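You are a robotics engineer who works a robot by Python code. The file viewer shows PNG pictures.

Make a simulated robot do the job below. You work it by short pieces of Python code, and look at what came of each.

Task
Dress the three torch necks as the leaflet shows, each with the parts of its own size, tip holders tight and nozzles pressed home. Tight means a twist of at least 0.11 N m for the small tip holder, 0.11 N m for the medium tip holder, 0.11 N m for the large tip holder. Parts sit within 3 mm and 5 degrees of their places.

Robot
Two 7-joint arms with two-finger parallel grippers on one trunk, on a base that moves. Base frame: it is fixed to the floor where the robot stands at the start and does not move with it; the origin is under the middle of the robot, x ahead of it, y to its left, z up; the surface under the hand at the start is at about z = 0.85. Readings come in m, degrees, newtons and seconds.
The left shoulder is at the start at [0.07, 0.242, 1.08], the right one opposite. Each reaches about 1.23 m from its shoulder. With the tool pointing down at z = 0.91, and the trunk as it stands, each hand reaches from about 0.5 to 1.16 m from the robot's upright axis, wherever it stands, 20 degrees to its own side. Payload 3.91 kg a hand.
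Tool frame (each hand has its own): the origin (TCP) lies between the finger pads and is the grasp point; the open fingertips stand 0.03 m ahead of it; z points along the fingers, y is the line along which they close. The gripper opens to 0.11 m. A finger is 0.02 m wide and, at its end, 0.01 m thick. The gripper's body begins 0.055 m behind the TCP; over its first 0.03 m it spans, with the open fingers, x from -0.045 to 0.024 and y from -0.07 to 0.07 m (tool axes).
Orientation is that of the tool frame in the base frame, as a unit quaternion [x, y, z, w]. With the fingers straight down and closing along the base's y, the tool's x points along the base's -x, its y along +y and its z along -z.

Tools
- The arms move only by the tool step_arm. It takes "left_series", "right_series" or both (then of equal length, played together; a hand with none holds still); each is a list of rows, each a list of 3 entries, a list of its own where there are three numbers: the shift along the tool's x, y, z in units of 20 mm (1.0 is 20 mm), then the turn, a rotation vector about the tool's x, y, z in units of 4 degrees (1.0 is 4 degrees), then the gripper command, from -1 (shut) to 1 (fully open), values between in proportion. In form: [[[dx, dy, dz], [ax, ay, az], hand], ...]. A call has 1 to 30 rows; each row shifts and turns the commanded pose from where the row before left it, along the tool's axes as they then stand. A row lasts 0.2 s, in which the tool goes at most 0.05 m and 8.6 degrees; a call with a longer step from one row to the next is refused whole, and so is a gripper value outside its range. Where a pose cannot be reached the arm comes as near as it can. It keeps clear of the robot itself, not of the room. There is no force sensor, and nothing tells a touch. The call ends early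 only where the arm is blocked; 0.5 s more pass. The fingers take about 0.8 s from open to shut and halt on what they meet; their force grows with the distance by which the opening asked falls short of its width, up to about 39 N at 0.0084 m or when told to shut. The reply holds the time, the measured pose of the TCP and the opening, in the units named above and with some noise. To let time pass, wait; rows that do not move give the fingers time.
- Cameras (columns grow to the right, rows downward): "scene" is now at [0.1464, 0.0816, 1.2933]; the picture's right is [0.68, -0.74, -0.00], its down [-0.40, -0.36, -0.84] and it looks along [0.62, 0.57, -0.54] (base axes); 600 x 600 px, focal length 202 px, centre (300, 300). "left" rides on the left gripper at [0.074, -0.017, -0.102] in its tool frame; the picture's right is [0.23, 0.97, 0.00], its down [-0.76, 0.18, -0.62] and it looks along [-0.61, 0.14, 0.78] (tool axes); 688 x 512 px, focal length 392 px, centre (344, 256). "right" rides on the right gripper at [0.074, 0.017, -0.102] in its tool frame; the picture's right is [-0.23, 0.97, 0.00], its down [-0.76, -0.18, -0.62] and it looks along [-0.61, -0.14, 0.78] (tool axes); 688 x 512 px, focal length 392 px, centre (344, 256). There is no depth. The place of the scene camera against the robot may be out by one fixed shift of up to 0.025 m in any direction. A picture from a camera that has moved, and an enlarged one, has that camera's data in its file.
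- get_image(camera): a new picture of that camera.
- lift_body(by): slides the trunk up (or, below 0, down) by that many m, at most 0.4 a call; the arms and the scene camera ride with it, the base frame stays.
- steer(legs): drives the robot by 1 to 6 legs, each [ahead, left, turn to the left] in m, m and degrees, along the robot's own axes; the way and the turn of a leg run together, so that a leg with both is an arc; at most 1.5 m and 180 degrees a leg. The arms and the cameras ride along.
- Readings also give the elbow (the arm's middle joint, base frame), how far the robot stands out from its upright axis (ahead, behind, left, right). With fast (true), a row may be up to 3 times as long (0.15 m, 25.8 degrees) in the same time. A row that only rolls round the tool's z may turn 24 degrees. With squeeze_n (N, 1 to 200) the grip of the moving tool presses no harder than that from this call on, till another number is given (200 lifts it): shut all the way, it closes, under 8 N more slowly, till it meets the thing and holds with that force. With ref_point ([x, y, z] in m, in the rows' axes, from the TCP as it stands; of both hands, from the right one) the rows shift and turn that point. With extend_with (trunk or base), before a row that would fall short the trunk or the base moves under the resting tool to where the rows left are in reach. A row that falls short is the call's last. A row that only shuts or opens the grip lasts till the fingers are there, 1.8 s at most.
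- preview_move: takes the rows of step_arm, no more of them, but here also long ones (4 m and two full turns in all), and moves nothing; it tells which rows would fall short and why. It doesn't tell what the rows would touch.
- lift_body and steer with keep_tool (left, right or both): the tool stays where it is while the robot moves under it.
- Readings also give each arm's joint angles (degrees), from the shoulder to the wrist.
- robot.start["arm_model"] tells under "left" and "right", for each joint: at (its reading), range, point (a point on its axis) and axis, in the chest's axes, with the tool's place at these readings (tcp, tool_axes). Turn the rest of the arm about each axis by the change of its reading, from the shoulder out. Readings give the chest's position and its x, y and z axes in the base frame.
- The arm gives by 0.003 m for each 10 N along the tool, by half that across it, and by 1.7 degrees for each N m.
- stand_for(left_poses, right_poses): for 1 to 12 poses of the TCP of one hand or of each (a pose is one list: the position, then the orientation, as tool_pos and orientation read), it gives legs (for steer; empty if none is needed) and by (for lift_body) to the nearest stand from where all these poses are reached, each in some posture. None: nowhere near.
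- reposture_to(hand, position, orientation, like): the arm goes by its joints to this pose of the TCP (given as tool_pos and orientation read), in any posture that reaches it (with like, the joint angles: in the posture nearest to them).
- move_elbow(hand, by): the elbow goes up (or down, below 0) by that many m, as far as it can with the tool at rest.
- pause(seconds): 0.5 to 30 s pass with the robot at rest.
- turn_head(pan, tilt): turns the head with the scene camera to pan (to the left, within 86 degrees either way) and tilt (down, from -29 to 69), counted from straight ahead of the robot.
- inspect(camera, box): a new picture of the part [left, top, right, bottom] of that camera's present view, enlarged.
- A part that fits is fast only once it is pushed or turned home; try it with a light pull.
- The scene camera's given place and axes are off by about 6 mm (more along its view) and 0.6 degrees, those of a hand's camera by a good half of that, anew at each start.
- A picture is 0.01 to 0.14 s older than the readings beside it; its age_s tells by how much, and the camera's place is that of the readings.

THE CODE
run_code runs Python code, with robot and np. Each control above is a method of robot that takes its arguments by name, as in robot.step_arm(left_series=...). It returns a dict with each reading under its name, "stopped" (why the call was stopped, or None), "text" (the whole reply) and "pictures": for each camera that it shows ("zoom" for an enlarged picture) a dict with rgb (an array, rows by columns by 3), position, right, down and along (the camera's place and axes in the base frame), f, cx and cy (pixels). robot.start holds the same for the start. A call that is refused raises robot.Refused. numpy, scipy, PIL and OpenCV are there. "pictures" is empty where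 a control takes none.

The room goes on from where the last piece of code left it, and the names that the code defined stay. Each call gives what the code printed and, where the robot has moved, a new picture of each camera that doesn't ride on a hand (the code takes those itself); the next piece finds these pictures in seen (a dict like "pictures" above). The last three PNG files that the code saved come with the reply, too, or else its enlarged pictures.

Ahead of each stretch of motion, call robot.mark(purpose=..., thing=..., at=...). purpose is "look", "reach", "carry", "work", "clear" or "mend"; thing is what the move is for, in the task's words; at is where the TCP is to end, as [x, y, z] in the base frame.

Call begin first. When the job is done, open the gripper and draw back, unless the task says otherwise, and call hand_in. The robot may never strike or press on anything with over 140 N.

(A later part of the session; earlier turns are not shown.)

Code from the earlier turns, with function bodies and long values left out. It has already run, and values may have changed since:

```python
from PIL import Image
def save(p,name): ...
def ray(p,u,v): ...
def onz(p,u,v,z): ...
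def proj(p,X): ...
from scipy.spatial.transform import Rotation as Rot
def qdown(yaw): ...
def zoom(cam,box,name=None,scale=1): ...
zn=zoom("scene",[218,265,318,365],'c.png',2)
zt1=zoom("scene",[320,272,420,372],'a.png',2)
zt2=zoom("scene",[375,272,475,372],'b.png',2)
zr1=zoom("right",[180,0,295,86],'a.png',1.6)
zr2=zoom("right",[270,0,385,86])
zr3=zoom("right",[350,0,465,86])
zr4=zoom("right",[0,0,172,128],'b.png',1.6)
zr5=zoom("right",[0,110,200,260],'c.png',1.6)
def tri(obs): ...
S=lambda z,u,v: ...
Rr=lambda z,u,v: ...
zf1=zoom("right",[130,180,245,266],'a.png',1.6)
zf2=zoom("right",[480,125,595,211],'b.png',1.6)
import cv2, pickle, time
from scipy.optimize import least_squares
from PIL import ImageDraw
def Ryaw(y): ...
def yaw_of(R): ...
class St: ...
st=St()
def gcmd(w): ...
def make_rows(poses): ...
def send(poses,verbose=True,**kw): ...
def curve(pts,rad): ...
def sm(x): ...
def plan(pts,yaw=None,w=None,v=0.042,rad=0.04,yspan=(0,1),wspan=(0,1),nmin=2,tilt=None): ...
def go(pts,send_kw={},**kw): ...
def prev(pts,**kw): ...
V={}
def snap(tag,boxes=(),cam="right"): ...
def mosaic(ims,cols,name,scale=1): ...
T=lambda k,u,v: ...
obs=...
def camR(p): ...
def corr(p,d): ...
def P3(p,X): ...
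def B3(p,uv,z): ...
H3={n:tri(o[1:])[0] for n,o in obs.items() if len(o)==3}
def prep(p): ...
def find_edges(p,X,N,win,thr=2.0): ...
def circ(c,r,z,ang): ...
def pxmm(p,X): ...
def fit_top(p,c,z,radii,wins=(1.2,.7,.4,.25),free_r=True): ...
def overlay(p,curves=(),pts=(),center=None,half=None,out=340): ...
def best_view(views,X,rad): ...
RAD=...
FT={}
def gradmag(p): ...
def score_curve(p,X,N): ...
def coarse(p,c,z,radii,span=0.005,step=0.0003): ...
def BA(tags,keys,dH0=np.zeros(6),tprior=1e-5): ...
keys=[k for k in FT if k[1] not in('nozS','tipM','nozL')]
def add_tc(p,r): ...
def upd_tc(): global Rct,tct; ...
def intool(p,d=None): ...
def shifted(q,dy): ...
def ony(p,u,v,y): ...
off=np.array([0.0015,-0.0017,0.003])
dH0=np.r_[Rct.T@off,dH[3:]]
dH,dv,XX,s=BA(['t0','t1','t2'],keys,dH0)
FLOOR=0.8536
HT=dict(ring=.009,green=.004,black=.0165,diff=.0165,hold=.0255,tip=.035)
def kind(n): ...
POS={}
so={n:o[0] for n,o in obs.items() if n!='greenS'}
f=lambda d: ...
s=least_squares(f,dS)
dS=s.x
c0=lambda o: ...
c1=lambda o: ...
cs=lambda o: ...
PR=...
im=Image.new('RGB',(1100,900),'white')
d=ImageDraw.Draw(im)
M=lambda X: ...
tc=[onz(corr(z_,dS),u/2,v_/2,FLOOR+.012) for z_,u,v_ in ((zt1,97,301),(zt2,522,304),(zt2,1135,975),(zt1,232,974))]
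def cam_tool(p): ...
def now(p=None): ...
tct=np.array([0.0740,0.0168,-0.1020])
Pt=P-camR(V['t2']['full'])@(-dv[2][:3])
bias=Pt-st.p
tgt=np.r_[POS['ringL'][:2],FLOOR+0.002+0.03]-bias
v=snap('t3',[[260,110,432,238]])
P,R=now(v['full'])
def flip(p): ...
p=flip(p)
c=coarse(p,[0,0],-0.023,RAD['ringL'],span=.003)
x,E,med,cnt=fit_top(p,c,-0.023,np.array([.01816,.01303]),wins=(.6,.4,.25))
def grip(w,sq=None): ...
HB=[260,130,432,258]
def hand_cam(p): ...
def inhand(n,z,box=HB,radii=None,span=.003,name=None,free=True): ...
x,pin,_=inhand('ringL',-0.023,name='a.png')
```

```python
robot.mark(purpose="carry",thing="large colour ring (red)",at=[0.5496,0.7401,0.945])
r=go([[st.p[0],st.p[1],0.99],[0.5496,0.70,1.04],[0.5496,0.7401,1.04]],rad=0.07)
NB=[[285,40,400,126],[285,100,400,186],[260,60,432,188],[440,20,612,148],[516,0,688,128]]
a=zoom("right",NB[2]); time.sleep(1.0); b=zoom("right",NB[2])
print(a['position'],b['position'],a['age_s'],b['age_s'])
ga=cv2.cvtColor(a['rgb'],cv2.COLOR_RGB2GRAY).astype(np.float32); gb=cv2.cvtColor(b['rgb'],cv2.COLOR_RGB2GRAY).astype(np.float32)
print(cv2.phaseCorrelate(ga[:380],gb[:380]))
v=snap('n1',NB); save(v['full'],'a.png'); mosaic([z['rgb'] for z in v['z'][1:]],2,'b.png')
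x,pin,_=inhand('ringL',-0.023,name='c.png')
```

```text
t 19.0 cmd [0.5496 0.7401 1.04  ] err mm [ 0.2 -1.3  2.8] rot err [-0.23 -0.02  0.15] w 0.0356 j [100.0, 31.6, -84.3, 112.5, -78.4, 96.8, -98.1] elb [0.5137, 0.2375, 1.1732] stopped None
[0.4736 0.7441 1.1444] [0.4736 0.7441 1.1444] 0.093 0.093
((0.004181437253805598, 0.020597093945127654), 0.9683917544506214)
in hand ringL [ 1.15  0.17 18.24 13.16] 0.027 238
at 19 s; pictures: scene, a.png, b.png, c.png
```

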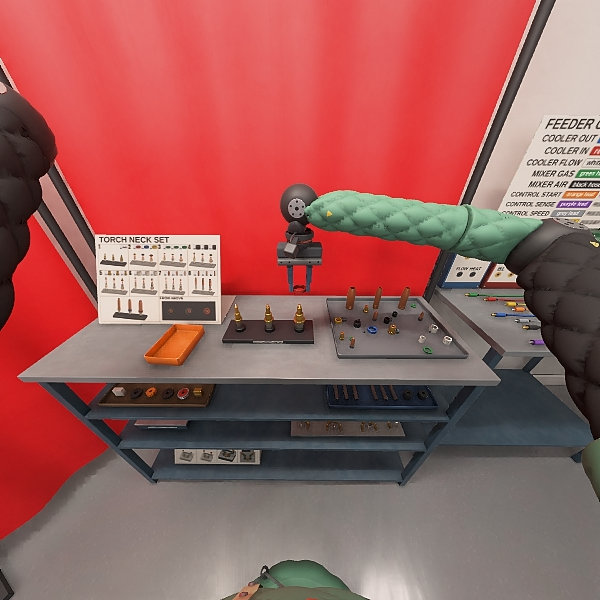

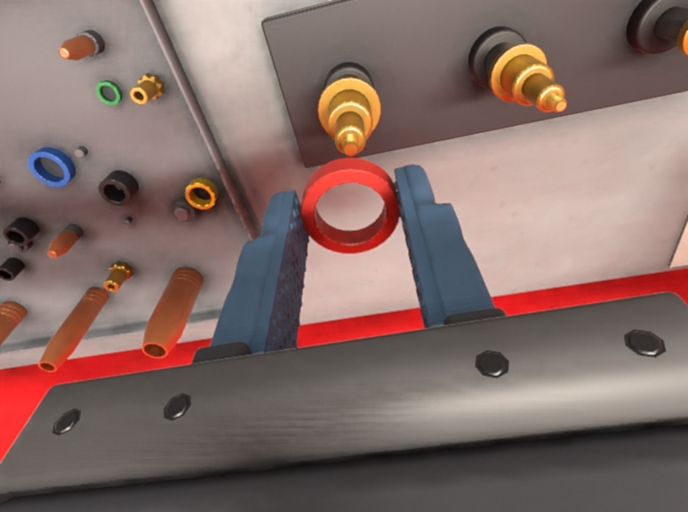

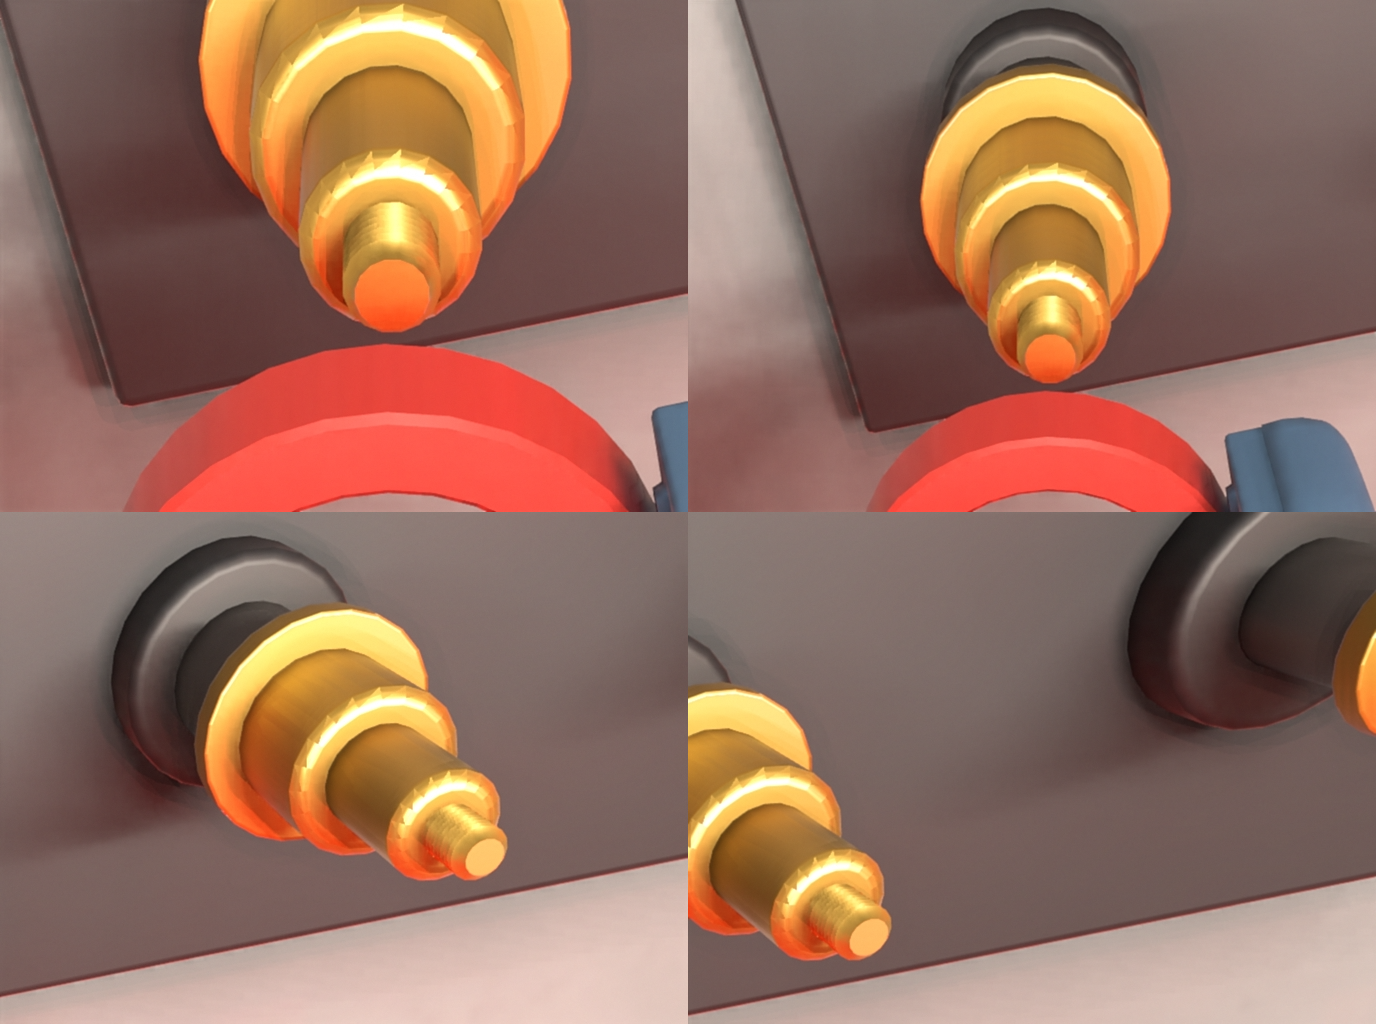

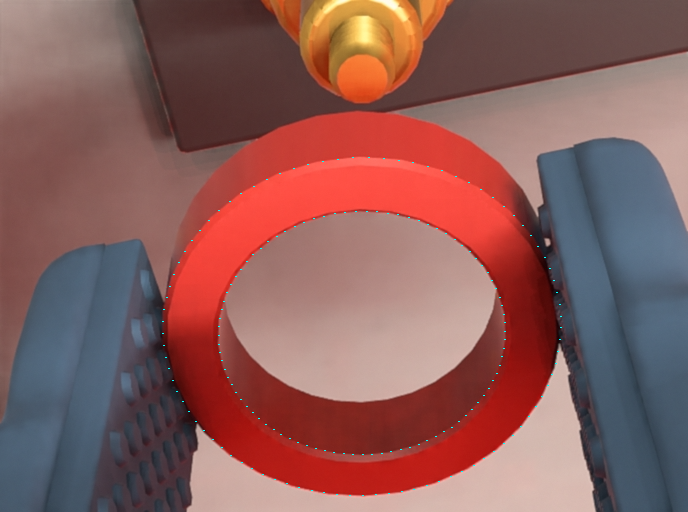

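```python
def zfront(p,u,v_,ax,r_):
    o,d=ray(p,u,v_); h=np.linalg.norm(d[:2]); L=(np.linalg.norm(ax[:2]-o[:2])-r_)/h; return (o+d*L)[2]
pz=corr(zn,dS)
print([round(zfront(pz,981/2,v_/2,POS['neckL'],r_),4) for v_,r_ in ((798,.0165),(682,.018),(670,.018),(654,.0125),(572,.0077),(497,.004))])
pn=corr(V['n1']['z'][2],dH)
print([round(zfront(pn,u-688,v_,POS['neckL'],r_),4) for u,v_,r_ in ((1046,74,.018),(1047,117,.0125),(1048,204,.0077),(1049,295,.004),(1050,358,0))])
print(tri([(pn,1050-688,358),c0(Rr(zr1,171,776))]),tri([(corr(V['n1']['z'][3],dH),485,856-512),c0(Rr(zr2,369,518))]))
def hidden(X,o,cyls,eps=0.00025):
    "cyls: (x,y,r,z0,z1)"
    hid=np.zeros(len(X),bool); D=o-X
    for (cx,cy,r_,z0,z1) in cyls:
        ta=np.clip((z0-X[:,2])/D[:,2],0,1); tb=np.clip((z1-X[:,2])/D[:,2],0,1)
        q=X[:,:2]-[cx,cy]; t=np.clip(-(q*D[:,:2]).sum(1)/(D[:,:2]**2).sum(1),ta,tb)
        dist=np.linalg.norm(q+t[:,None]*D[:,:2],axis=1)
        own=np.linalg.norm(q,axis=1)
        hid|=(tb-ta>1e-4)&(dist<np.where((np.abs(own-r_)<2e-5)&(ta==0),r_-1e-5,r_+eps))
    return hid
def side(c,r_,z0,z1,o,n=20):
    q=o[:2]-c[:2]; a=np.arctan2(q[1],q[0]); b=np.arccos(r_/np.linalg.norm(q)); zs=np.linspace(z0,z1,n); X=[]
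    for sg in(1,-1): X.append(np.c_[np.full(n,c[0]+r_*np.cos(a+sg*b)),np.full(n,c[1]+r_*np.sin(a+sg*b)),zs])
    X=np.vstack(X); return X,np.tile([0,0,1.],(len(X),1))
def arc(c,r_,z,o,half,n,flipside=False):
    q=o[:2]-c[:2]; a=np.arctan2(q[1],q[0])+(np.pi if flipside else 0); return circ(c,r_,z,a+np.radians(np.linspace(-half,half,n)))
def neck_curves(c,G,o,dz=0):
    rf,rb,ru,rs,rt,zf,zb,zu,zt=G; zf,zb,zu,zt=zf+dz,zb+dz,zu+dz,zt+dz
    C=[arc(c,rf,zf,o,178,90),arc(c,rb,zf,o,80,50),arc(c,ru,zb,o,80,40),arc(c,rs,zu,o,75,20),arc(c,rt,zt,o,175,40),side(c,rb,zf+.003,zb-.003,o,14),side(c,ru,zb+.003,zu-.003,o,14),side(c,rs,zu+.002,zt-.003,o,6)]
    cyl=[(c[0],c[1],rb,zf,zb-.001),(c[0],c[1],ru,zb,zu-.001),(c[0],c[1],rs,zu,zt-.001)]
    return np.vstack([a for a,b in C]),np.vstack([b for a,b in C]),cyl
def fit_model(model,views,x0,prior,wins=(1.2,.8,.5,.3,.25),occl=None):
    "model(x,view index,o)->X,N,cyl; prior: sigmas"
    x=np.array(x0,float); x0=x.copy()
    for w in wins:
        D=[]
        for i,p in enumerate(views):
            o=np.array(p['position']); X,N,cyl=model(x,i,o); vis_=~hidden(X,o,cyl)
            if occl: vis_&=~occl(X,o,i)
            k=pxmm(p,X.mean(0)); e,n,ok,b=find_edges(p,X,N,max(1.5,w*k)); D.append((e,n,ok&vis_,k))
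        def fn(y):
            out=[(y-x0)/prior*0.1]
            for i,p in enumerate(views):
                e,n,ok,k=D[i]; X=model(y,i,np.array(p['position']))[0]; out.append((((P3(p,X)-e)*n).sum(1)/k)[ok]*min(1,k/6))
            return np.concatenate(out)
        s=least_squares(fn,x,loss='soft_l1',f_scale=.06,x_scale=1e-3); x=s.x
    res=np.abs(s.fun[len(x):]); return x,D,(round(float(np.median(res)),3),round(float((res<.15).mean()),2),len(res))
def show(model,views,x,D,name=None,half=.026,out=450):
    ims=[]
    for i,p in enumerate(views):
        X=model(x,i,np.array(p['position']))[0]; uv=P3(p,X); ims.append(overlay(p,[X[D[i][2]]],[],(uv.max(0)+uv.min(0))/2,(uv.max(0)-uv.min(0)).max()*.58,out=out))
    if name: mosaic(ims,3,name)
    return ims
NG={}; ims=[]
for n,vs,g in (('L',[pn,corr(V['n1']['z'][1],dH),corr(zr1,dH+dv[0])],[.018,.0125,.0077,.004,.0029]),('M',[corr(V['n1']['z'][3],dH),corr(zr2,dH+dv[0])],[.015,.0103,.0064,.0031,.002])):
    model=lambda x,i,o: neck_curves(x[:2],x[2:11],o)
    x0=np.r_[POS['neck'+n][:2],g,.908,.931,.9525,.9635]
    x,D,q=fit_model(model,vs,x0,np.r_[.003,.003,[.001]*5,[.004]*4],wins=(1.5,1.2,1,.8,.5,.3,.25)); print(n,x,(x[2:7]*2000).round(2),q); NG[n]=x
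    ims+=show(model,vs,x,D)
mosaic(ims,3,'a.png')
```

```text
[np.float64(0.8667), np.float64(0.9067), np.float64(0.9106), np.float64(0.9113), np.float64(0.9335), np.float64(0.9537)]
[np.float64(0.9111), np.float64(0.9118), np.float64(0.9334), np.float64(0.9552), np.float64(0.9646)]
(array([0.5496, 0.7401, 0.9643]), array([0.0001, 0.0001])) (array([0.5359, 0.8345, 0.9645]), array([0., 0.]))
L [0.5497 0.7402 0.0182 0.0126 0.0077 0.004  0.0031 0.9108 0.933  0.9496 0.9646] [36.37 25.19 15.42  8.    6.12] (0.058, 0.84, 743)
M [0.5361 0.8346 0.0148 0.0102 0.0063 0.0029 0.002  0.9107 0.9327 0.9517 0.9644] [29.61 20.42 12.51  5.87  4.07] (0.035, 0.95, 533)
at 19 s; pictures: a.png
```

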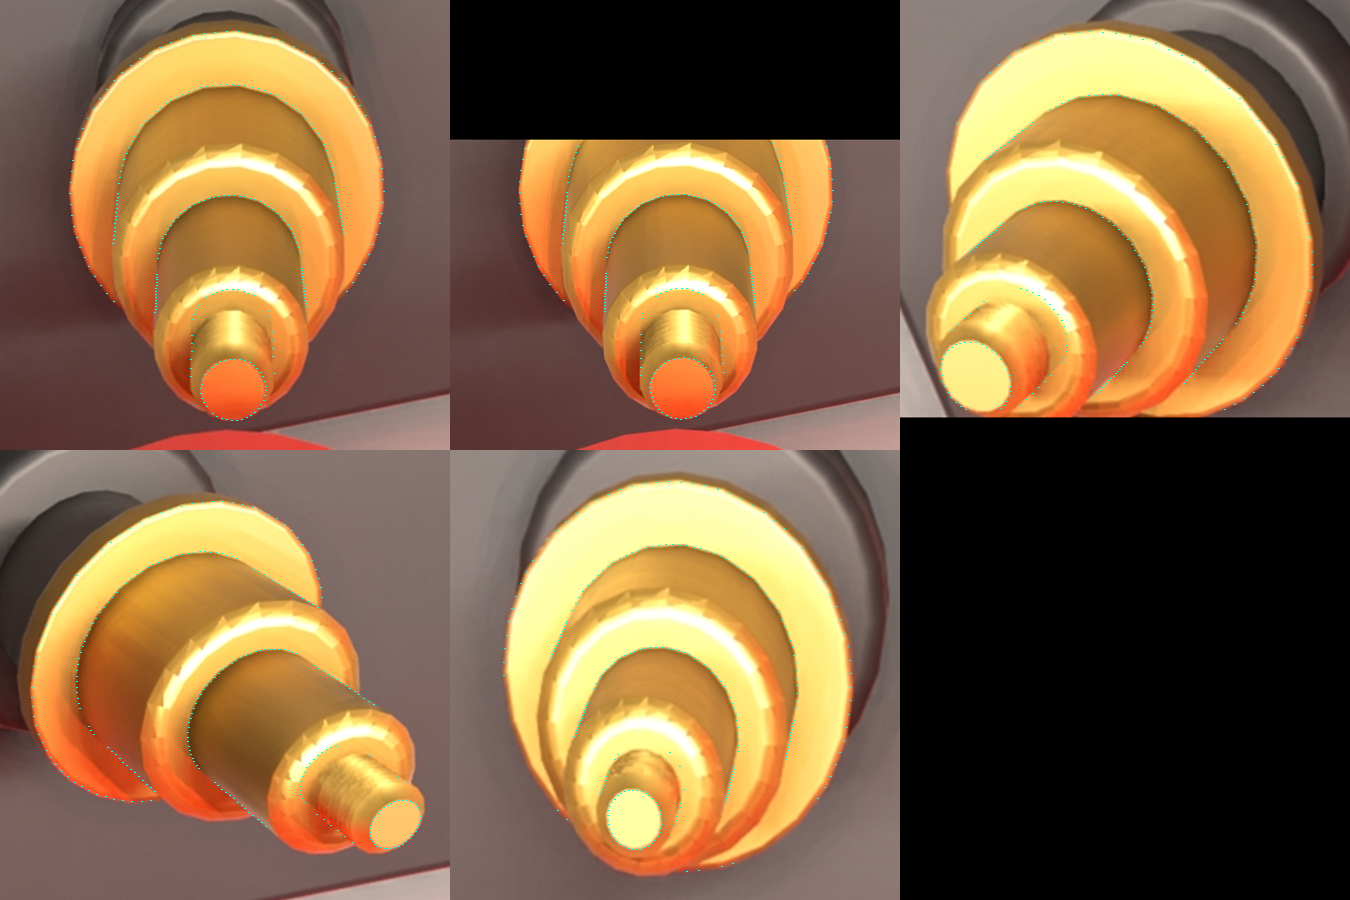

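```python
ZB0=0.8667
def neck_full(c,G,o,dz=0,use='fbustoB'):
    rf,rb,ru,rs,rt,zf,zb,zu,zt,rB,zB,zf0=G; zf,zb,zu,zt,zB,zf0=[a+dz for a in(zf,zb,zu,zt,zB,zf0)]
    C=[]
    if 'f' in use: C+=[arc(c,rf,zf,o,178,90),arc(c,rb,zf,o,80,50)]
    if 'b' in use: C+=[side(c,rb,zf+(.003 if 'f' in use else .011),zb-.003,o,14)]
    if 'u' in use: C+=[arc(c,ru,zb,o,80,40)]
    if 'u' in use or 'v' in use: C+=[side(c,ru,zb+(.003 if 'u' in use else .006),zu-.003,o,14)]
    if 's' in use: C+=[arc(c,rs,zu,o,75,20),side(c,rs,zu+.002,zt-.003,o,6)]
    if 't' in use: C+=[arc(c,rt,zt,o,175,40)]
    if 'o' in use: C+=[arc(c,rf,zf0,o,60,30)]
    if 'B' in use: C+=[arc(c,rB,zB,o,80,50)]
    cyl=[(c[0],c[1],rf,zf0,zf-.0005),(c[0],c[1],rb,zf,zb-.001),(c[0],c[1],ru,zb,zu-.001),(c[0],c[1],rs,zu,zt-.001)]
    return np.vstack([a for a,b in C]),np.vstack([b for a,b in C]),cyl
ims=[]
VS=dict(L=[pn,corr(V['n1']['z'][1],dH),corr(zr1,dH+dv[0])],M=[corr(V['n1']['z'][3],dH),corr(zr2,dH+dv[0])],S=[corr(zr3,dH+dv[0]),corr(V['n1']['z'][4],dH),pz])
NG['S']=np.r_[.5223,.9287,.012,.0083,.0051,.0025,.0012,.9107,.9328,.9547,.9645]
for n in 'LMS':
    model=lambda x,i,o: neck_full(x[:2],x[2:14],o,use='fbustoB' if n!='S' else 'fbusoB')
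    x0=np.r_[NG[n][:11],.0165,ZB0,.9068]; x0[9]=.9548
    if n=='S': x0[11:14]=NG['M'][11:14]
    x,D,q=fit_model(model,VS[n],x0,np.r_[.003,.003,[.001]*5,[.002 if n!='S' else .00002]*4,[.002 if n!='S' else .00002]*3],wins=(.7,.5,.4,.3,.25)); print(n,x,(x[2:7]*2000).round(2),q); NG[n]=x
    ims+=show(model,VS[n],x,D)
mosaic(ims,4,'a.png',.8)
```

```text
L [0.5497 0.7402 0.0182 0.0126 0.0077 0.004  0.0031 0.9108 0.933  0.955  0.9645 0.0168 0.8656 0.9053] [36.35 25.2  15.44  8.    6.13] (0.066, 0.82, 896)
M [0.5361 0.8346 0.0148 0.0102 0.0063 0.0029 0.002  0.9107 0.9327 0.954  0.9643 0.017  0.8671 0.9056] [29.61 20.43 12.5   5.85  4.08] (0.044, 0.93, 707)
S [0.5225 0.929  0.0119 0.0082 0.0051 0.0025 0.0012 0.9106 0.9328 0.9548 0.9645 0.017  0.8666 0.9055] [23.83 16.49 10.12  5.01  2.4 ] (0.066, 0.7, 603)
at 19 s; pictures: a.png
```

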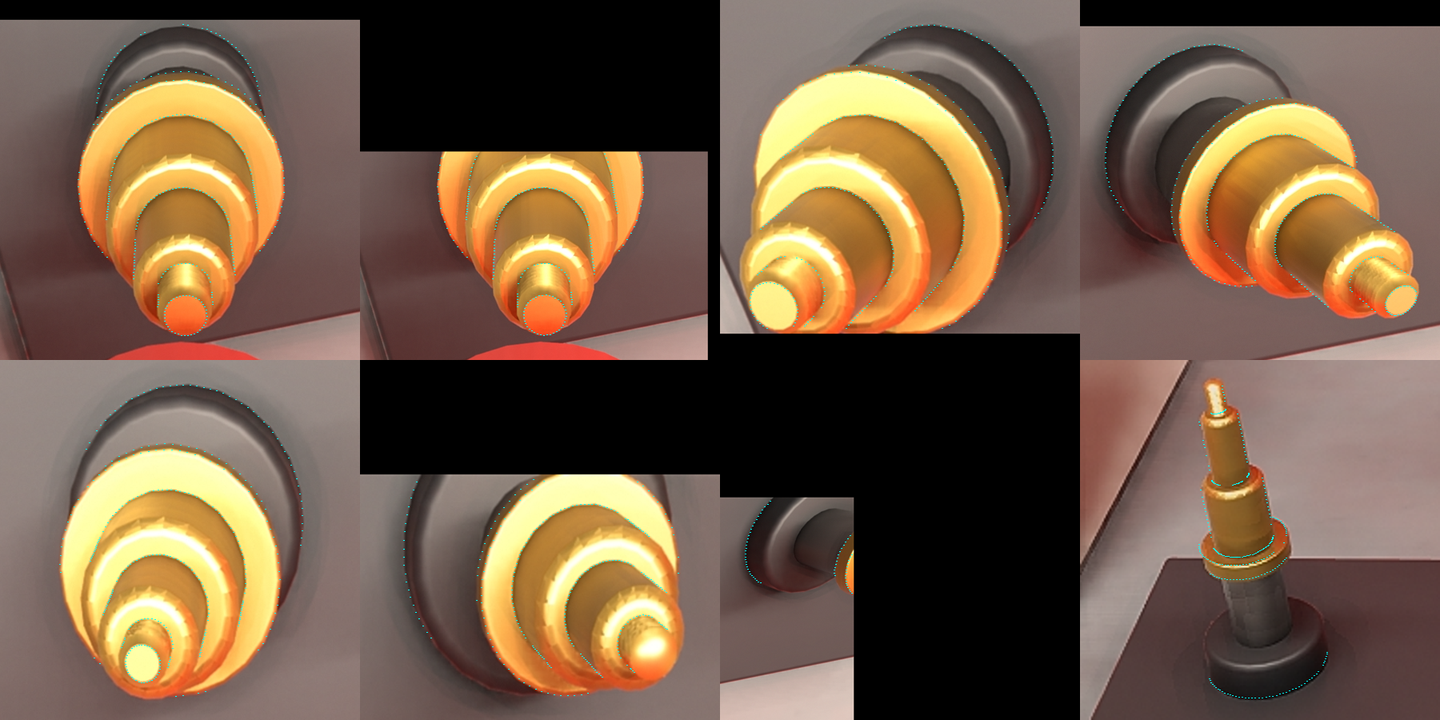

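```python
for n in 'LMS': NG[n][7:14]=[.9107,.9328,.9547,.9644,.017,.8667,.9057]
FU=np.diag([-1.,1,-1])
def world_of(p):
    "tool pose that goes with picture p; returns P, Ru (upright axes)"
    P,R=cam_tool(p); return P,R@FU
def hand_occl(P,Ru,part=None):
    w=st.last['right_gripper_width']
    def occ(X,o,i):
        Xl=(X-P)@Ru; ol=(o-P)@Ru; t=np.linspace(0.002,.75,160)[None,:,None]; Q=Xl[:,None,:]+t*(ol-Xl)[:,None,:]
        th=np.where(Q[...,2]>-.014,.019,.012)
        h=((np.abs(Q[...,0])<.0112)&(np.abs(Q[...,1])>w/2-.001)&(np.abs(Q[...,1])<w/2+th)&(Q[...,2]>-.031)).any(1)
        if part is not None:
            for (c,r_,z0,z1) in part: h|=((np.linalg.norm(Q[...,:2]-c[:2],axis=-1)<r_+.0007)&(Q[...,2]>z0-.0005)&(Q[...,2]<z1)).any(1)
        return h
    return occ
def sleeve_curves(c,ro,ri,h,o):
    C=[arc(c,ro,c[2],o,178,100),arc(c,ri,c[2],o,178,80)]
    return np.vstack([a for a,b in C]),np.vstack([b for a,b in C]),[]
def held_ring(n,z0,box=HB,name=None,x0=None,span=.003):
    p=hand_cam(zoom("right",box)); ro,ri=RAD[n]
    c=coarse(p,[0,0],z0,RAD[n],span=span) if x0 is None else x0[:2]
    model=lambda x,i,o: sleeve_curves(x,ro,ri,0,o)
    x,D,q=fit_model(model,[p],np.r_[c,z0],np.array([.01,.01,.003]),wins=(.6,.4,.3,.25))
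    print('held',n,(x*1000).round(2),q); return x,show(model,[p],x,D)[0]
def box_for(X,rad):
    "zoom box of the right camera round world point X"
    p=corr(robot.get_image(camera="right")['pictures']['right'],dH); u,v_=P3(p,X)[0]; hh=max(43,rad*1000*pxmm(p,X)); hw=hh*688/512
    u=np.clip(u,hw,688-hw); v_=np.clip(v_,hh,512-hh); return [u-hw,v_-hh,u+hw,v_+hh]
def find_neck(n,use,part=None,extra=None,zc=.925,rad=.03,zsig=.003,guess=None):
    raw=zoom("right",box_for(np.r_[NG[n][:2],zc],rad)); p=corr(raw,dH); P,Ru=world_of(raw); occ=hand_occl(P,Ru,part); o=np.array(p['position'])
    def model(x,i,o):
        X,N,cyl=neck_full(x[:2],NG[n][2:14],o,dz=x[2],use=use)
        if extra:
            X2,N2,c2=extra(x,o); cyl=cyl+c2
            if len(X2): X=np.vstack([X,X2]); N=np.vstack([N,N2])
        return X,N,cyl
    x0=np.r_[NG[n][:2],0.]; X,N,cyl=model(x0,0,o); m=~hidden(X,o,cyl)&~occ(X,o,0); X,N=X[m],N[m]
    g=np.arange(-.0025,.00251,.00025); sc=[(score_curve(p,X+[a,b,0],N),a,b) for a in g for b in g]; _,a,b=max(sc)
    x,D,q=fit_model(model,[p],x0+[a,b,0],np.array([.01,.01,zsig]),wins=(.6,.4,.3,.25),occl=occ)
    print('neck',n,'off mm',((x-x0)*1000).round(2),q,'tilt',np.degrees(Rot.from_matrix(Ru@(Ryaw(st.yaw)@FU).T).as_rotvec()).round(2))
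    VN.append((n,use,raw,occ,x.copy()))
    return x,P,Ru,show(model,[p],x,D,out=600)[0]
VN=[]
RAD['ringL']=[.01819,.01306]
xh,im1=held_ring('ringL',-0.0225)
bot=xh-[0,0,.009]
x,P,Ru,im2=find_neck('L','fbustoB',part=[(xh,.0183,bot[2],xh[2])])
B=P+Ru@bot; print('part bottom',B,'delta mm',(x[:2]-B[:2])*1000,'height',B[2]-x[2])
mosaic([im1,im2],2,'a.png')
```

```text
held ringL [  0.81   0.24 -22.46] (0.038, 0.96, 176)
neck L off mm [ 0.19 -0.   -0.18] (0.054, 0.93, 336) tilt [-0.15 -0.19  0.27]
part bottom [0.5505 0.7392 1.0112] delta mm [-0.594   0.9709] height 1.0113822513947743
at 19 s; pictures: a.png
```

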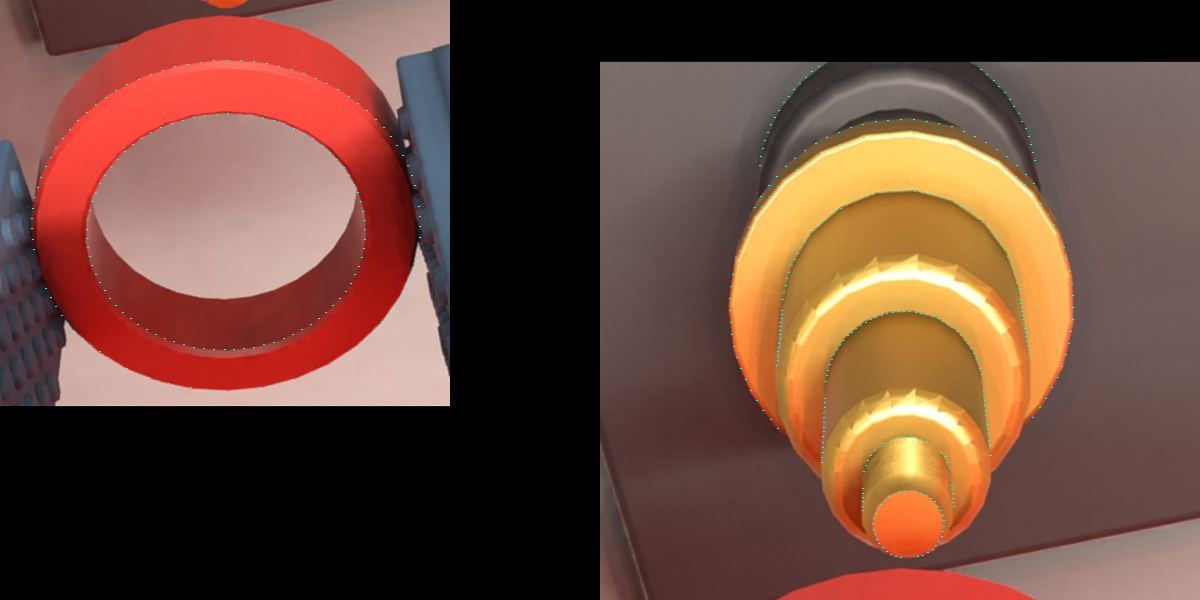

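```python
def nudge(d,v=0.02,**kw):
    "shift by d, the sideways part early"
    d=np.array(d,float)
    pts=[st.p+d] if abs(d[2])<0.002 else [st.p+[d[0],d[1],d[2]*.4],st.p+d]
    return go(pts,v=v,**kw)
r=nudge([x[0]-B[0],x[1]-B[1],0.9368-(B[2]-x[2])],v=0.025)
xh,im1=held_ring('ringL',xh[2],x0=xh); bot=xh-[0,0,.009]
x,P,Ru,im2=find_neck('L','fbustoB',part=[(xh,.0183,bot[2],xh[2])])
B=P+Ru@bot; print('part bottom',B,'delta mm',(x[:2]-B[:2])*1000,'height',B[2]-x[2])
mosaic([im1,im2],2,'a.png')
```

```text
t 20.5 cmd [0.549  0.7411 0.9654] err mm [-1.31 -0.77  2.08] rot err [-0.23 -0.02  0.15] w 0.0356 j [95.8, 31.9, -87.8, 114.3, -83.8, 92.9, -97.4] elb [0.5141, 0.2394, 1.1328] stopped None
held ringL [  0.82   0.25 -22.53] (0.051, 0.85, 170)
neck L off mm [ 0.04  0.96 -1.94] (0.058, 0.9, 210) tilt [-0.26 -0.11  0.24]
part bottom [0.5495 0.7415 0.9343] delta mm [ 0.2357 -0.3848] height 0.9362795173542615
at 21 s; pictures: scene, a.png
```

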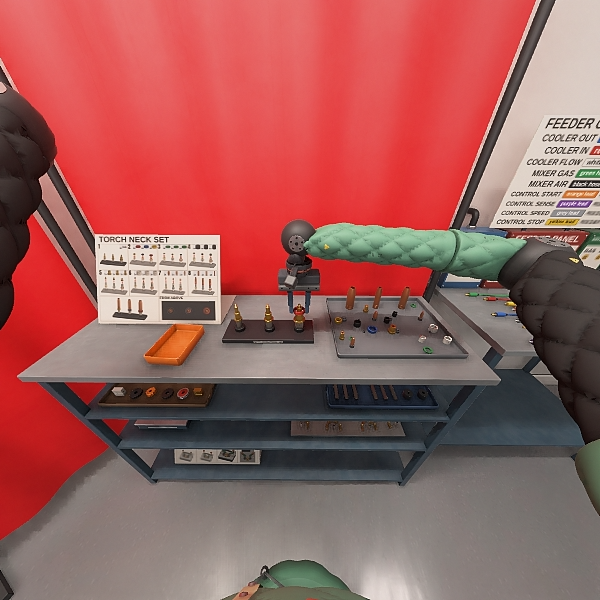

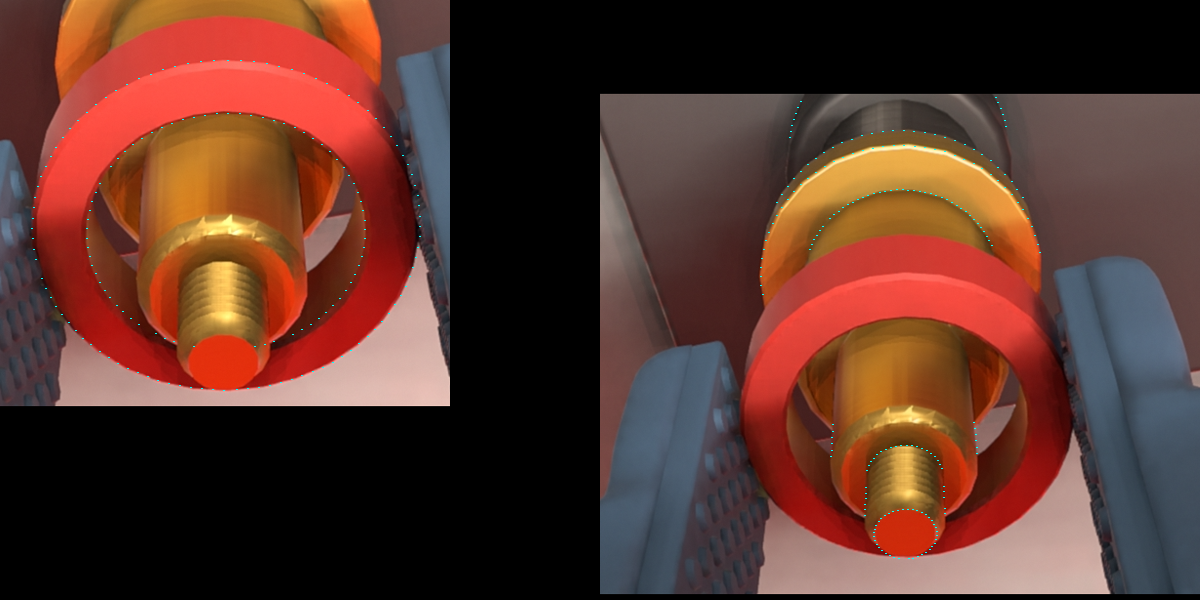

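```python
d=[x[0]-B[0],x[1]-B[1],-0.0248]
r=go([st.p+[d[0],d[1],-0.002],st.p+d],v=0.007,rad=0.002)
xh2,im1=held_ring('ringL',xh[2],x0=xh); bot=xh2-[0,0,.0094]
x,P,Ru,im2=find_neck('L','ustoB',part=[(xh,.0183,bot[2],xh[2])])
B=P+Ru@bot; print('part bottom',B,'delta mm',(x[:2]-B[:2])*1000,'height',B[2]-x[2])
zs_=zoom("scene",[250,265,350,365])
mosaic([im1,im2,Image.fromarray(zs_['rgb']).crop((200,200,400,400)).resize((600,600),Image.LANCZOS)],3,'a.png')
```

```text
t 21.9 cmd [0.5492 0.7407 0.9406] err mm [-0.74  0.51  3.78] rot err [-0.23 -0.02  0.15] w 0.0356 j [94.7, 32.0, -89.2, 114.7, -85.6, 91.3, -97.3] elb [0.5186, 0.2398, 1.124] stopped None
held ringL [  0.93   0.22 -22.76] (0.072, 0.77, 132)
neck L off mm [-0.98  1.28 -0.11] (0.076, 0.75, 152) tilt [-0.06 -0.12  0.24]
part bottom [0.5483 0.7419 0.9103] delta mm [ 0.4836 -0.3935] height 0.9104159388350149
at 22 s; pictures: scene, a.png
```

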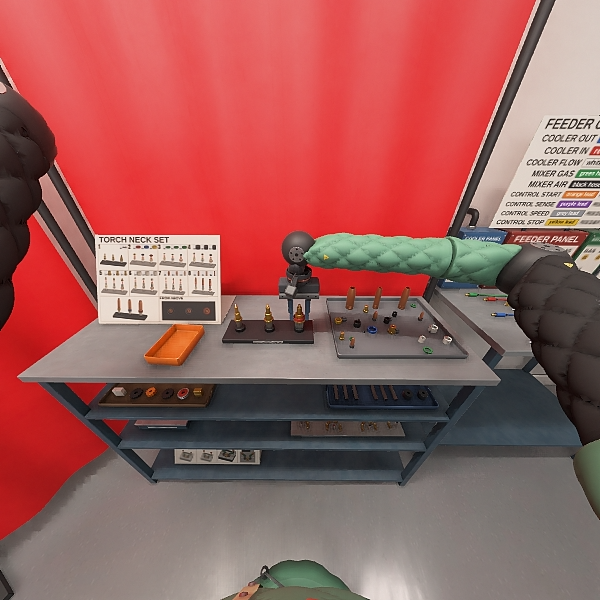

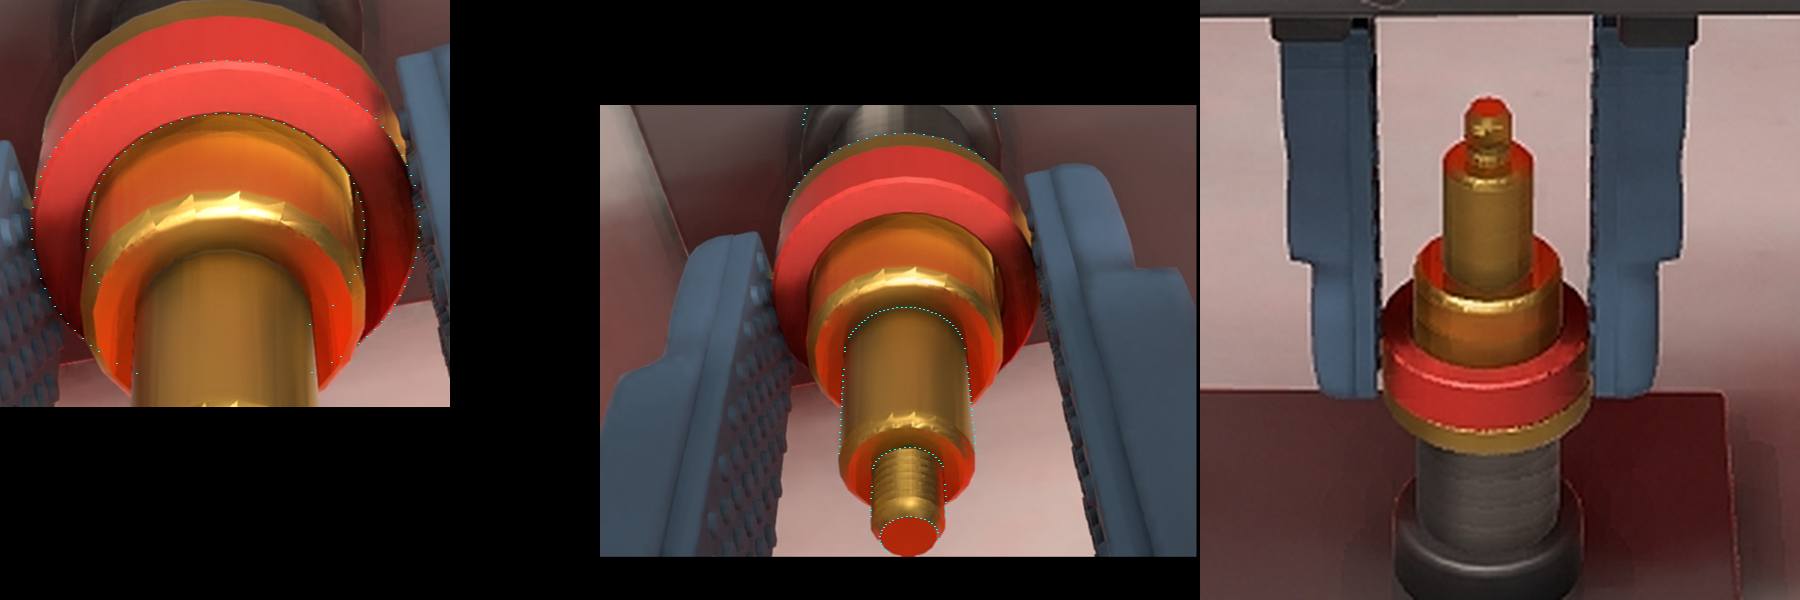

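```python
FLOOR=0.853
TOP=dict(ring=.863,green=.858,black=.8705,diff=.8705,hold=.8795,tip=.889,noz=.9415)
def solids(n):
    k=kind(n); r_=PR[n]
    if k=='peg': return [(r_,dict(A=.860,B=.8587,C=.8587,D=.861,E=.860,F=.8585)[n[-1]]),(r_*.62,POS[n][2]+.0005)]
    if k=='hold': return [(r_,.862),(r_*.68,TOP[k])]
    return [(r_,TOP[k])]
TRAY=np.array(tc)[:,:2]
def clearance(n,yaw,w,ztip,left,xoff=0):
    c=POS[n][:2]; a=np.radians(yaw); ex=np.array([np.cos(a),np.sin(a)]); ey=np.array([-ex[1],ex[0]]); c=c+ex*xoff
    boxes=[(-.0105,.0105,s*w/2,s*(w/2+.011),ztip) for s in(1,-1)]+[(-.0105,.0105,s*w/2,s*(w/2+.016),ztip+.02) for s in(1,-1)]+[(-.015,.015,s*w/2,s*(w/2+.02),ztip+.078) for s in(1,-1)]+[(-.024,.045,-.07,.07,ztip+.085),(-.11,-.02,-.06,.04,ztip+.105)]
    best=(1,None)
    for m in left:
        if m==n: continue
        q=POS[m][:2]-c; x_,y_=q@ex,q@ey
        for r_,top in solids(m):
            for x0,x1,y0,y1,zb in boxes:
                y0,y1=min(y0,y1),max(y0,y1); dh=np.hypot(max(x0-x_,0,x_-x1),max(y0-y_,0,y_-y1))-r_; dz=zb-top
                dd=max(dh,dz) if min(dh,dz)<0 else np.hypot(dh,dz)
                if dd<best[0]: best=(dd,m)
    for x0,x1,y0,y1,zb in boxes[:2]:
        for xx in(x0,x1):
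            for yy in(y0,y1):
                q=c+ex*xx+ey*yy
                for i in range(4):
                    e=TRAY[(i+1)%4]-TRAY[i]; dh=abs(e[0]*(q-TRAY[i])[1]-e[1]*(q-TRAY[i])[0])/np.linalg.norm(e)-.003; dd=max(dh,zb-.868)
                    if dd<best[0]: best=(dd,'rim')
    return best
left=[n for n in PR if n!='ringL']; ll=list(left)
ZT=dict(ring=.855,green=.854,black=.860,diff=.860,hold=.866,tip=.872,noz=.895)
for n in 'ringM ringS greenL greenM greenS blackL blackM blackS holdL holdM holdS diffL diffM diffS tipL tipM tipS nozL nozM nozS'.split():
    rr=PR[n]*(.68 if kind(n)=='hold' else 1); w=2*rr+.010
    print(n,round(w,3),' '.join(f"{y}:{clearance(n,y,w,ZT[kind(n)],ll)[0]*1000:.0f}{(clearance(n,y,w,ZT[kind(n)],ll)[1] or '')[:1]}" for y in (-60,-45,-30,-15,0,9,20,30,45,60,75,90,105,120,135,150)))
    ll.remove(n)
```

```text
ringM 0.04 -60:10b -45:5b -30:5b -15:2p 0:-4p 9:-4p 20:-4p 30:-4p 45:-2p 60:4p 75:10p 90:16p 105:18b 120:10b 135:5b 150:5b
ringS 0.034 -60:-0r -45:-1r -30:0r -15:-2r 0:-5p 9:-5p 20:-6p 30:-6p 45:-6p 60:-6p 75:-5p 90:-0p 105:5p 120:-0r 135:-1r 150:0r
greenL 0.034 -60:-1r -45:1r -30:-2r -15:1r 0:7r 9:11r 20:6r 30:2r 45:-3r 60:1r 75:0r 90:-2r 105:-1r 120:-1r 135:1r 150:-2r
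greenM 0.03 -60:9r -45:6r -30:3n -15:-3n 0:-3n 9:-3n 20:-3n 30:-3n 45:-3n 60:-3n 75:-3n 90:-3n 105:-3n 120:-3n 135:-3n 150:-3n
greenS 0.026 -60:0t -45:6h -30:0h -15:-4h 0:-2h 9:-2h 20:-3h 30:-2h 45:3h 60:-4t 75:-5t 90:-5t 105:-6t 120:0t 135:6h 150:0h
blackL 0.034 -60:4p -45:4p -30:3p -15:9p 0:12p 9:15p 20:17p 30:12p 45:6p 60:5p 75:6p 90:5p 105:3p 120:4p 135:4p 150:3p
blackM 0.03 -60:5p -45:3n -30:0t -15:2t 0:-1p 9:-2p 20:-5p 30:-5p 45:-5p 60:-5p 75:-5p 90:-1p 105:0p 120:5p 135:5t 150:0t
blackS 0.026 -60:3n -45:3n -30:3n -15:3n 0:3n 9:3p 20:-1p 30:-1p 45:1p 60:0p 75:-1p 90:3p 105:3n 120:3n 135:3n 150:3n
holdL 0.026 -60:6p -45:3p -30:2p -15:2p 0:2p 9:2p 20:2p 30:2p 45:2p 60:2p 75:4p 90:8p 105:10p 120:6p 135:3p 150:2p
holdM 0.024 -60:9n -45:9n -30:9n -15:9n 0:8n 9:5n 20:6n 30:8n 45:8n 60:5n 75:7n 90:9n 105:9n 120:9n 135:9n 150:9n
holdS 0.021 -60:0r -45:-2r -30:-1r -15:-0r 0:-2r 9:-2r 20:-1r 30:-0r 45:-1r 60:-2r 75:-0r 90:5r 105:5r 120:0r 135:-2r 150:-1r
diffL 0.034 -60:13r -45:8r -30:4r -15:3r 0:4r 9:4p 20:3p 30:2p 45:2p 60:2p 75:4p 90:6p 105:9p 120:13r 135:8r 150:4r
diffM 0.03 -60:0r -45:-2r -30:1r -15:-0r 0:-1r 9:0r 20:-2r 30:-1r 45:1r 60:-1r 75:-0r 90:6r 105:6r 120:0r 135:-2r 150:1r
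diffS 0.026 -60:35r -45:35r -30:38r -15:40p 0:39p 9:39p 20:38p 30:38p 45:38r 60:36r 75:35r 90:36r 105:36r 120:35r 135:35r 150:38r
tipL 0.024 -60:15n -45:18n -30:24n -15:19n 0:17n 9:22n 20:20n 30:16n 45:15n 60:15n 75:15n 90:15n 105:16n 120:19n 135:24n 150:24n
tipM 0.024 -60:13r -45:14r -30:16r -15:18r 0:19r 9:20r 20:19r 30:18r 45:17r 60:14r 75:13r 90:14r 105:15r 120:13r 135:14r 150:16r
tipS 0.025 -60:16n -45:15n -30:15n -15:15n 0:20n 9:23r 20:21r 30:21r 45:21r 60:23n 75:16n 90:15n 105:15n 120:16n 135:15n 150:16n
nozL 0.04 -60:27r -45:27r -30:27r -15:27r 0:30r 9:35r 20:29r 30:27r 45:27r 60:27r 75:27r 90:27r 105:27r 120:27r 135:27r 150:27r
nozM 0.035 -60:27r -45:27r -30:27r -15:27r 0:31r 9:35r 20:30r 30:27r 45:27r 60:27r 75:27r 90:27r 105:27r 120:27r 135:27r 150:27r
nozS 0.031 -60:27r -45:27r -30:27r -15:27r 0:31r 9:35r 20:30r 30:27r 45:27r 60:27r 75:27r 90:27r 105:27r 120:27r 135:27r 150:27r
at 22 s; pictures: none, as the robot has not moved
```

```python
BIAS=[]  # (cmd position, true - cmd)
def pose_est(raw):
    "best guess of the true tool place from both readings"
    P,Ru=world_of(raw); return (P+np.array(st.last['right_tool_pos']))/2,Ru
def leave_to(n,yaw,w,wrel,zclear,zhover=0.928,mark=None,zmid=None):
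    robot.mark(purpose="clear",thing=mark[0],at=[float(st.p[0]),float(st.p[1]),zclear])
    grip(wrel,200)
    robot.mark(purpose="reach",thing=mark[1],at=[float(POS[n][0]),float(POS[n][1]),ZT[kind(n)]+.03])
    z1=zclear+.03; z2=zmid or max(1.0,zhover+.04); tgt=np.r_[POS[n][:2],zhover]-[0,0,.0015]
    pts=[[st.p[0],st.p[1],z1],[tgt[0],tgt[1],z2],tgt]
    out,s=curve([st.p]+pts,.03); f0=(zclear-st.p[2])/s[-1]
    return go(pts,yaw=yaw,w=w,rad=.03,yspan=(f0,.93),wspan=(f0,.85))
def see_part(n,zfit=None,name='a.png',radii=None):
    k=kind(n); zfit=(TOP[k]-.0004) if zfit is None else zfit; radii=RAD[n] if radii is None else radii
    raw=zoom("right",box_for(np.r_[POS[n][:2],zfit],max(PR[n]*1.5,.02))); p=corr(raw,dH); P,Ru=world_of(raw); occ=hand_occl(P,Ru)
    c=coarse(p,POS[n],zfit,radii,span=.0035)
    model=lambda x,i,o: (lambda C:(np.vstack([a for a,b in C]),np.vstack([b for a,b in C]),[]))([arc(x,r_,x[2],o,178,90) for r_ in radii])
    x,D,q=fit_model(model,[p],np.r_[c,zfit],np.array([.01,.01,.003]),wins=(.6,.4,.3,.25),occl=occ)
    zread=st.last['right_tool_pos'][2]; zimg=P[2]-(x[2]-zfit)
    zs=np.array([zread,P[2],zimg,st.p[2]+.0017]); z=float(np.average(zs,weights=[1,1,1.5 if radii[0]>.007 else .5,1.5]))
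    X=B3(p,P3(p,x),zfit+(P[2]-z))[0]; rel=X[:2]-P[:2]
    # tool axis carried down to the part's height
    rel=rel-(Ru@np.array([0,0,-.025]))[:2]
    print('part',n,X,'map',POS[n],'z est',zs,round(z,4),'rel mm',(rel*1000).round(2),q,'tilt',np.degrees(Rot.from_matrix(Ru@(Ryaw(st.yaw)@FU).T).as_rotvec()).round(2))
    full=robot.get_image(camera="right")['pictures']['right']
    mosaic([show(model,[p],x,D,out=512)[0],full['rgb']],2,name); PV.append((n,raw,x.copy(),st.p.copy(),st.yaw,dict(st.last)))
    return rel,z
PV=[]
RAD.update(ringM=[.0148,.0107],ringS=[.01195,.00865])
ll=[n for n in PR if n!='ringL']
print([(y,clearance('ringM',y,.042,.855,ll)) for y in(-55,-60,-65,-70,-75)])
r=leave_to('ringM',-65,.042,.046,1.002,mark=("large colour ring (red)","medium colour ring (blue)"))
rel,z=see_part('ringM')
```

```text
[(-55, (np.float64(0.007311853748045367), 'blackL')), (-60, (np.float64(0.009751153603105255), 'blackL')), (-65, (np.float64(0.012431221553847238), 'blackL')), (-70, (np.float64(0.015036235681402558), 'blackL')), (-75, (np.float64(0.017784591892810345), 'blackL'))]
t 22.7 cmd [0.5492 0.7407 0.9406] err mm [-1.84 -0.19  1.08] rot err [-0.11 -0.01  0.15] w 0.0462 j [94.6, 32.1, -89.3, 114.7, -85.7, 91.2, -97.3] elb [0.5165, 0.2353, 1.1246] stopped None
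t 27.8 cmd [0.5939 0.505  0.9265] err mm [-1.82 -0.19  0.9 ] rot err [-0.06 -0.1  -0.09] w 0.0426 j [95.1, 56.7, -91.9, 119.9, -86.9, 90.5, -42.7] elb [0.3961, 0.0427, 1.1139] stopped None
part ringM [0.595  0.5053 0.8619] map [0.5939 0.505  0.8626] z est [0.9274 0.9265 0.9265 0.9282] 0.9272 rel mm [ 1.22 -1.03] (0.024, 0.96, 179) tilt [-0.21 -0.12 -0.06]
at 28 s; pictures: scene, a.png
```

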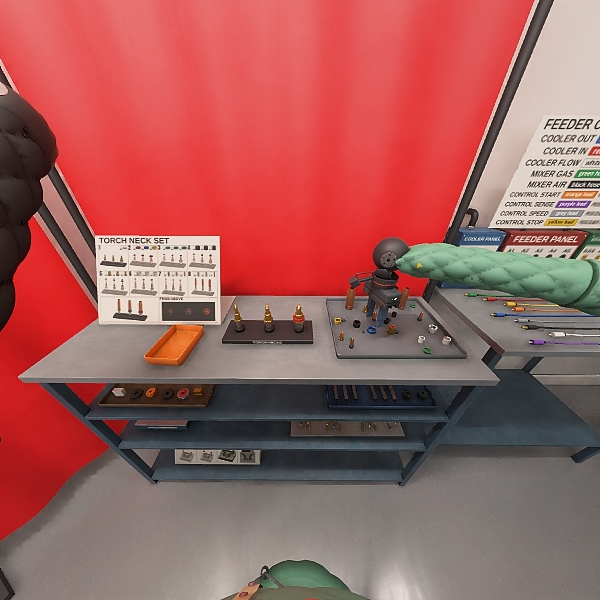

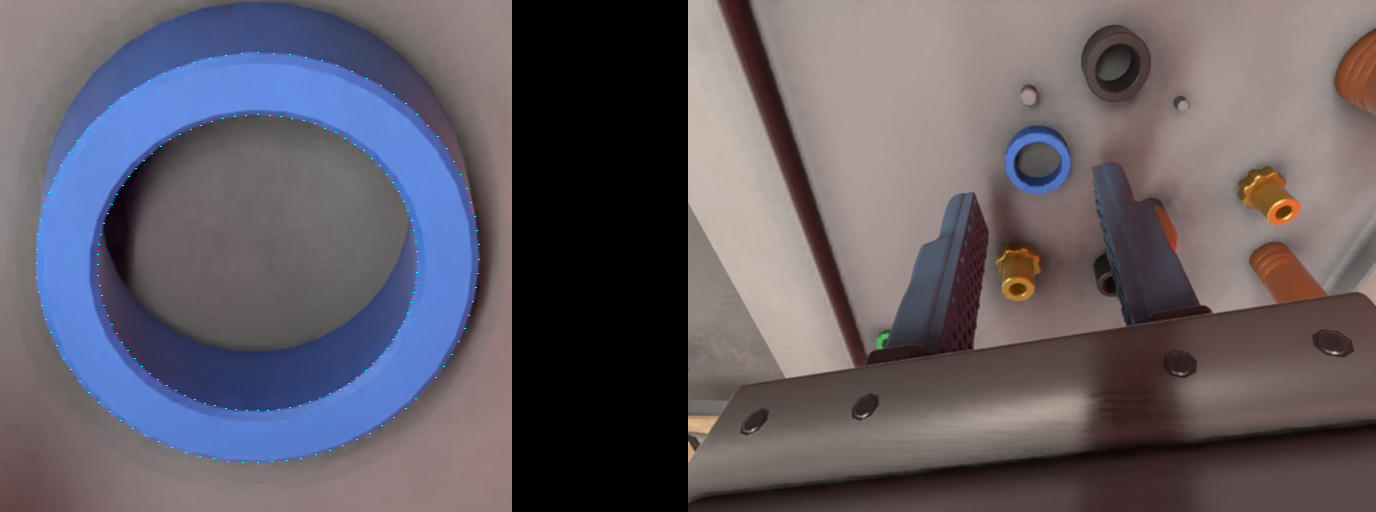

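```python
def down_grip(n,rel,z,ztip=None,sq=20,xoff=0):
    ztip=ZT[kind(n)] if ztip is None else ztip; a=np.radians(st.yaw)
    nudge([rel[0]+xoff*np.cos(a),rel[1]+xoff*np.sin(a),ztip+.03-z],v=0.018)
    grip(0.0,sq); return TOP[kind(n)]-.0004-(ztip+.03)
z0=down_grip('ringM',rel,z)
xh,im1=held_ring('ringM',z0); im1.save('a.png'); print(z0)
```

```text
t 28.9 cmd [0.5951 0.504  0.8843] err mm [-1.43 -1.36  1.9 ] rot err [-0.06 -0.1  -0.09] w 0.0426 j [92.5, 56.8, -92.8, 119.9, -89.6, 88.5, -42.9] elb [0.3942, 0.0393, 1.0941] stopped None
t 29.9 cmd [0.5951 0.504  0.8843] err mm [-1.43 -1.36  2.1 ] rot err [ 0.06  0.1  -0.09] w 0.0288 j [92.5, 56.8, -92.8, 119.8, -89.5, 88.6, -43.0] elb [0.3965, 0.0402, 1.0918] stopped None
held ringM [ -1.43   0.24 -22.85] (0.033, 0.84, 177)
-0.022399999999999975
at 30 s; pictures: scene, a.png
```

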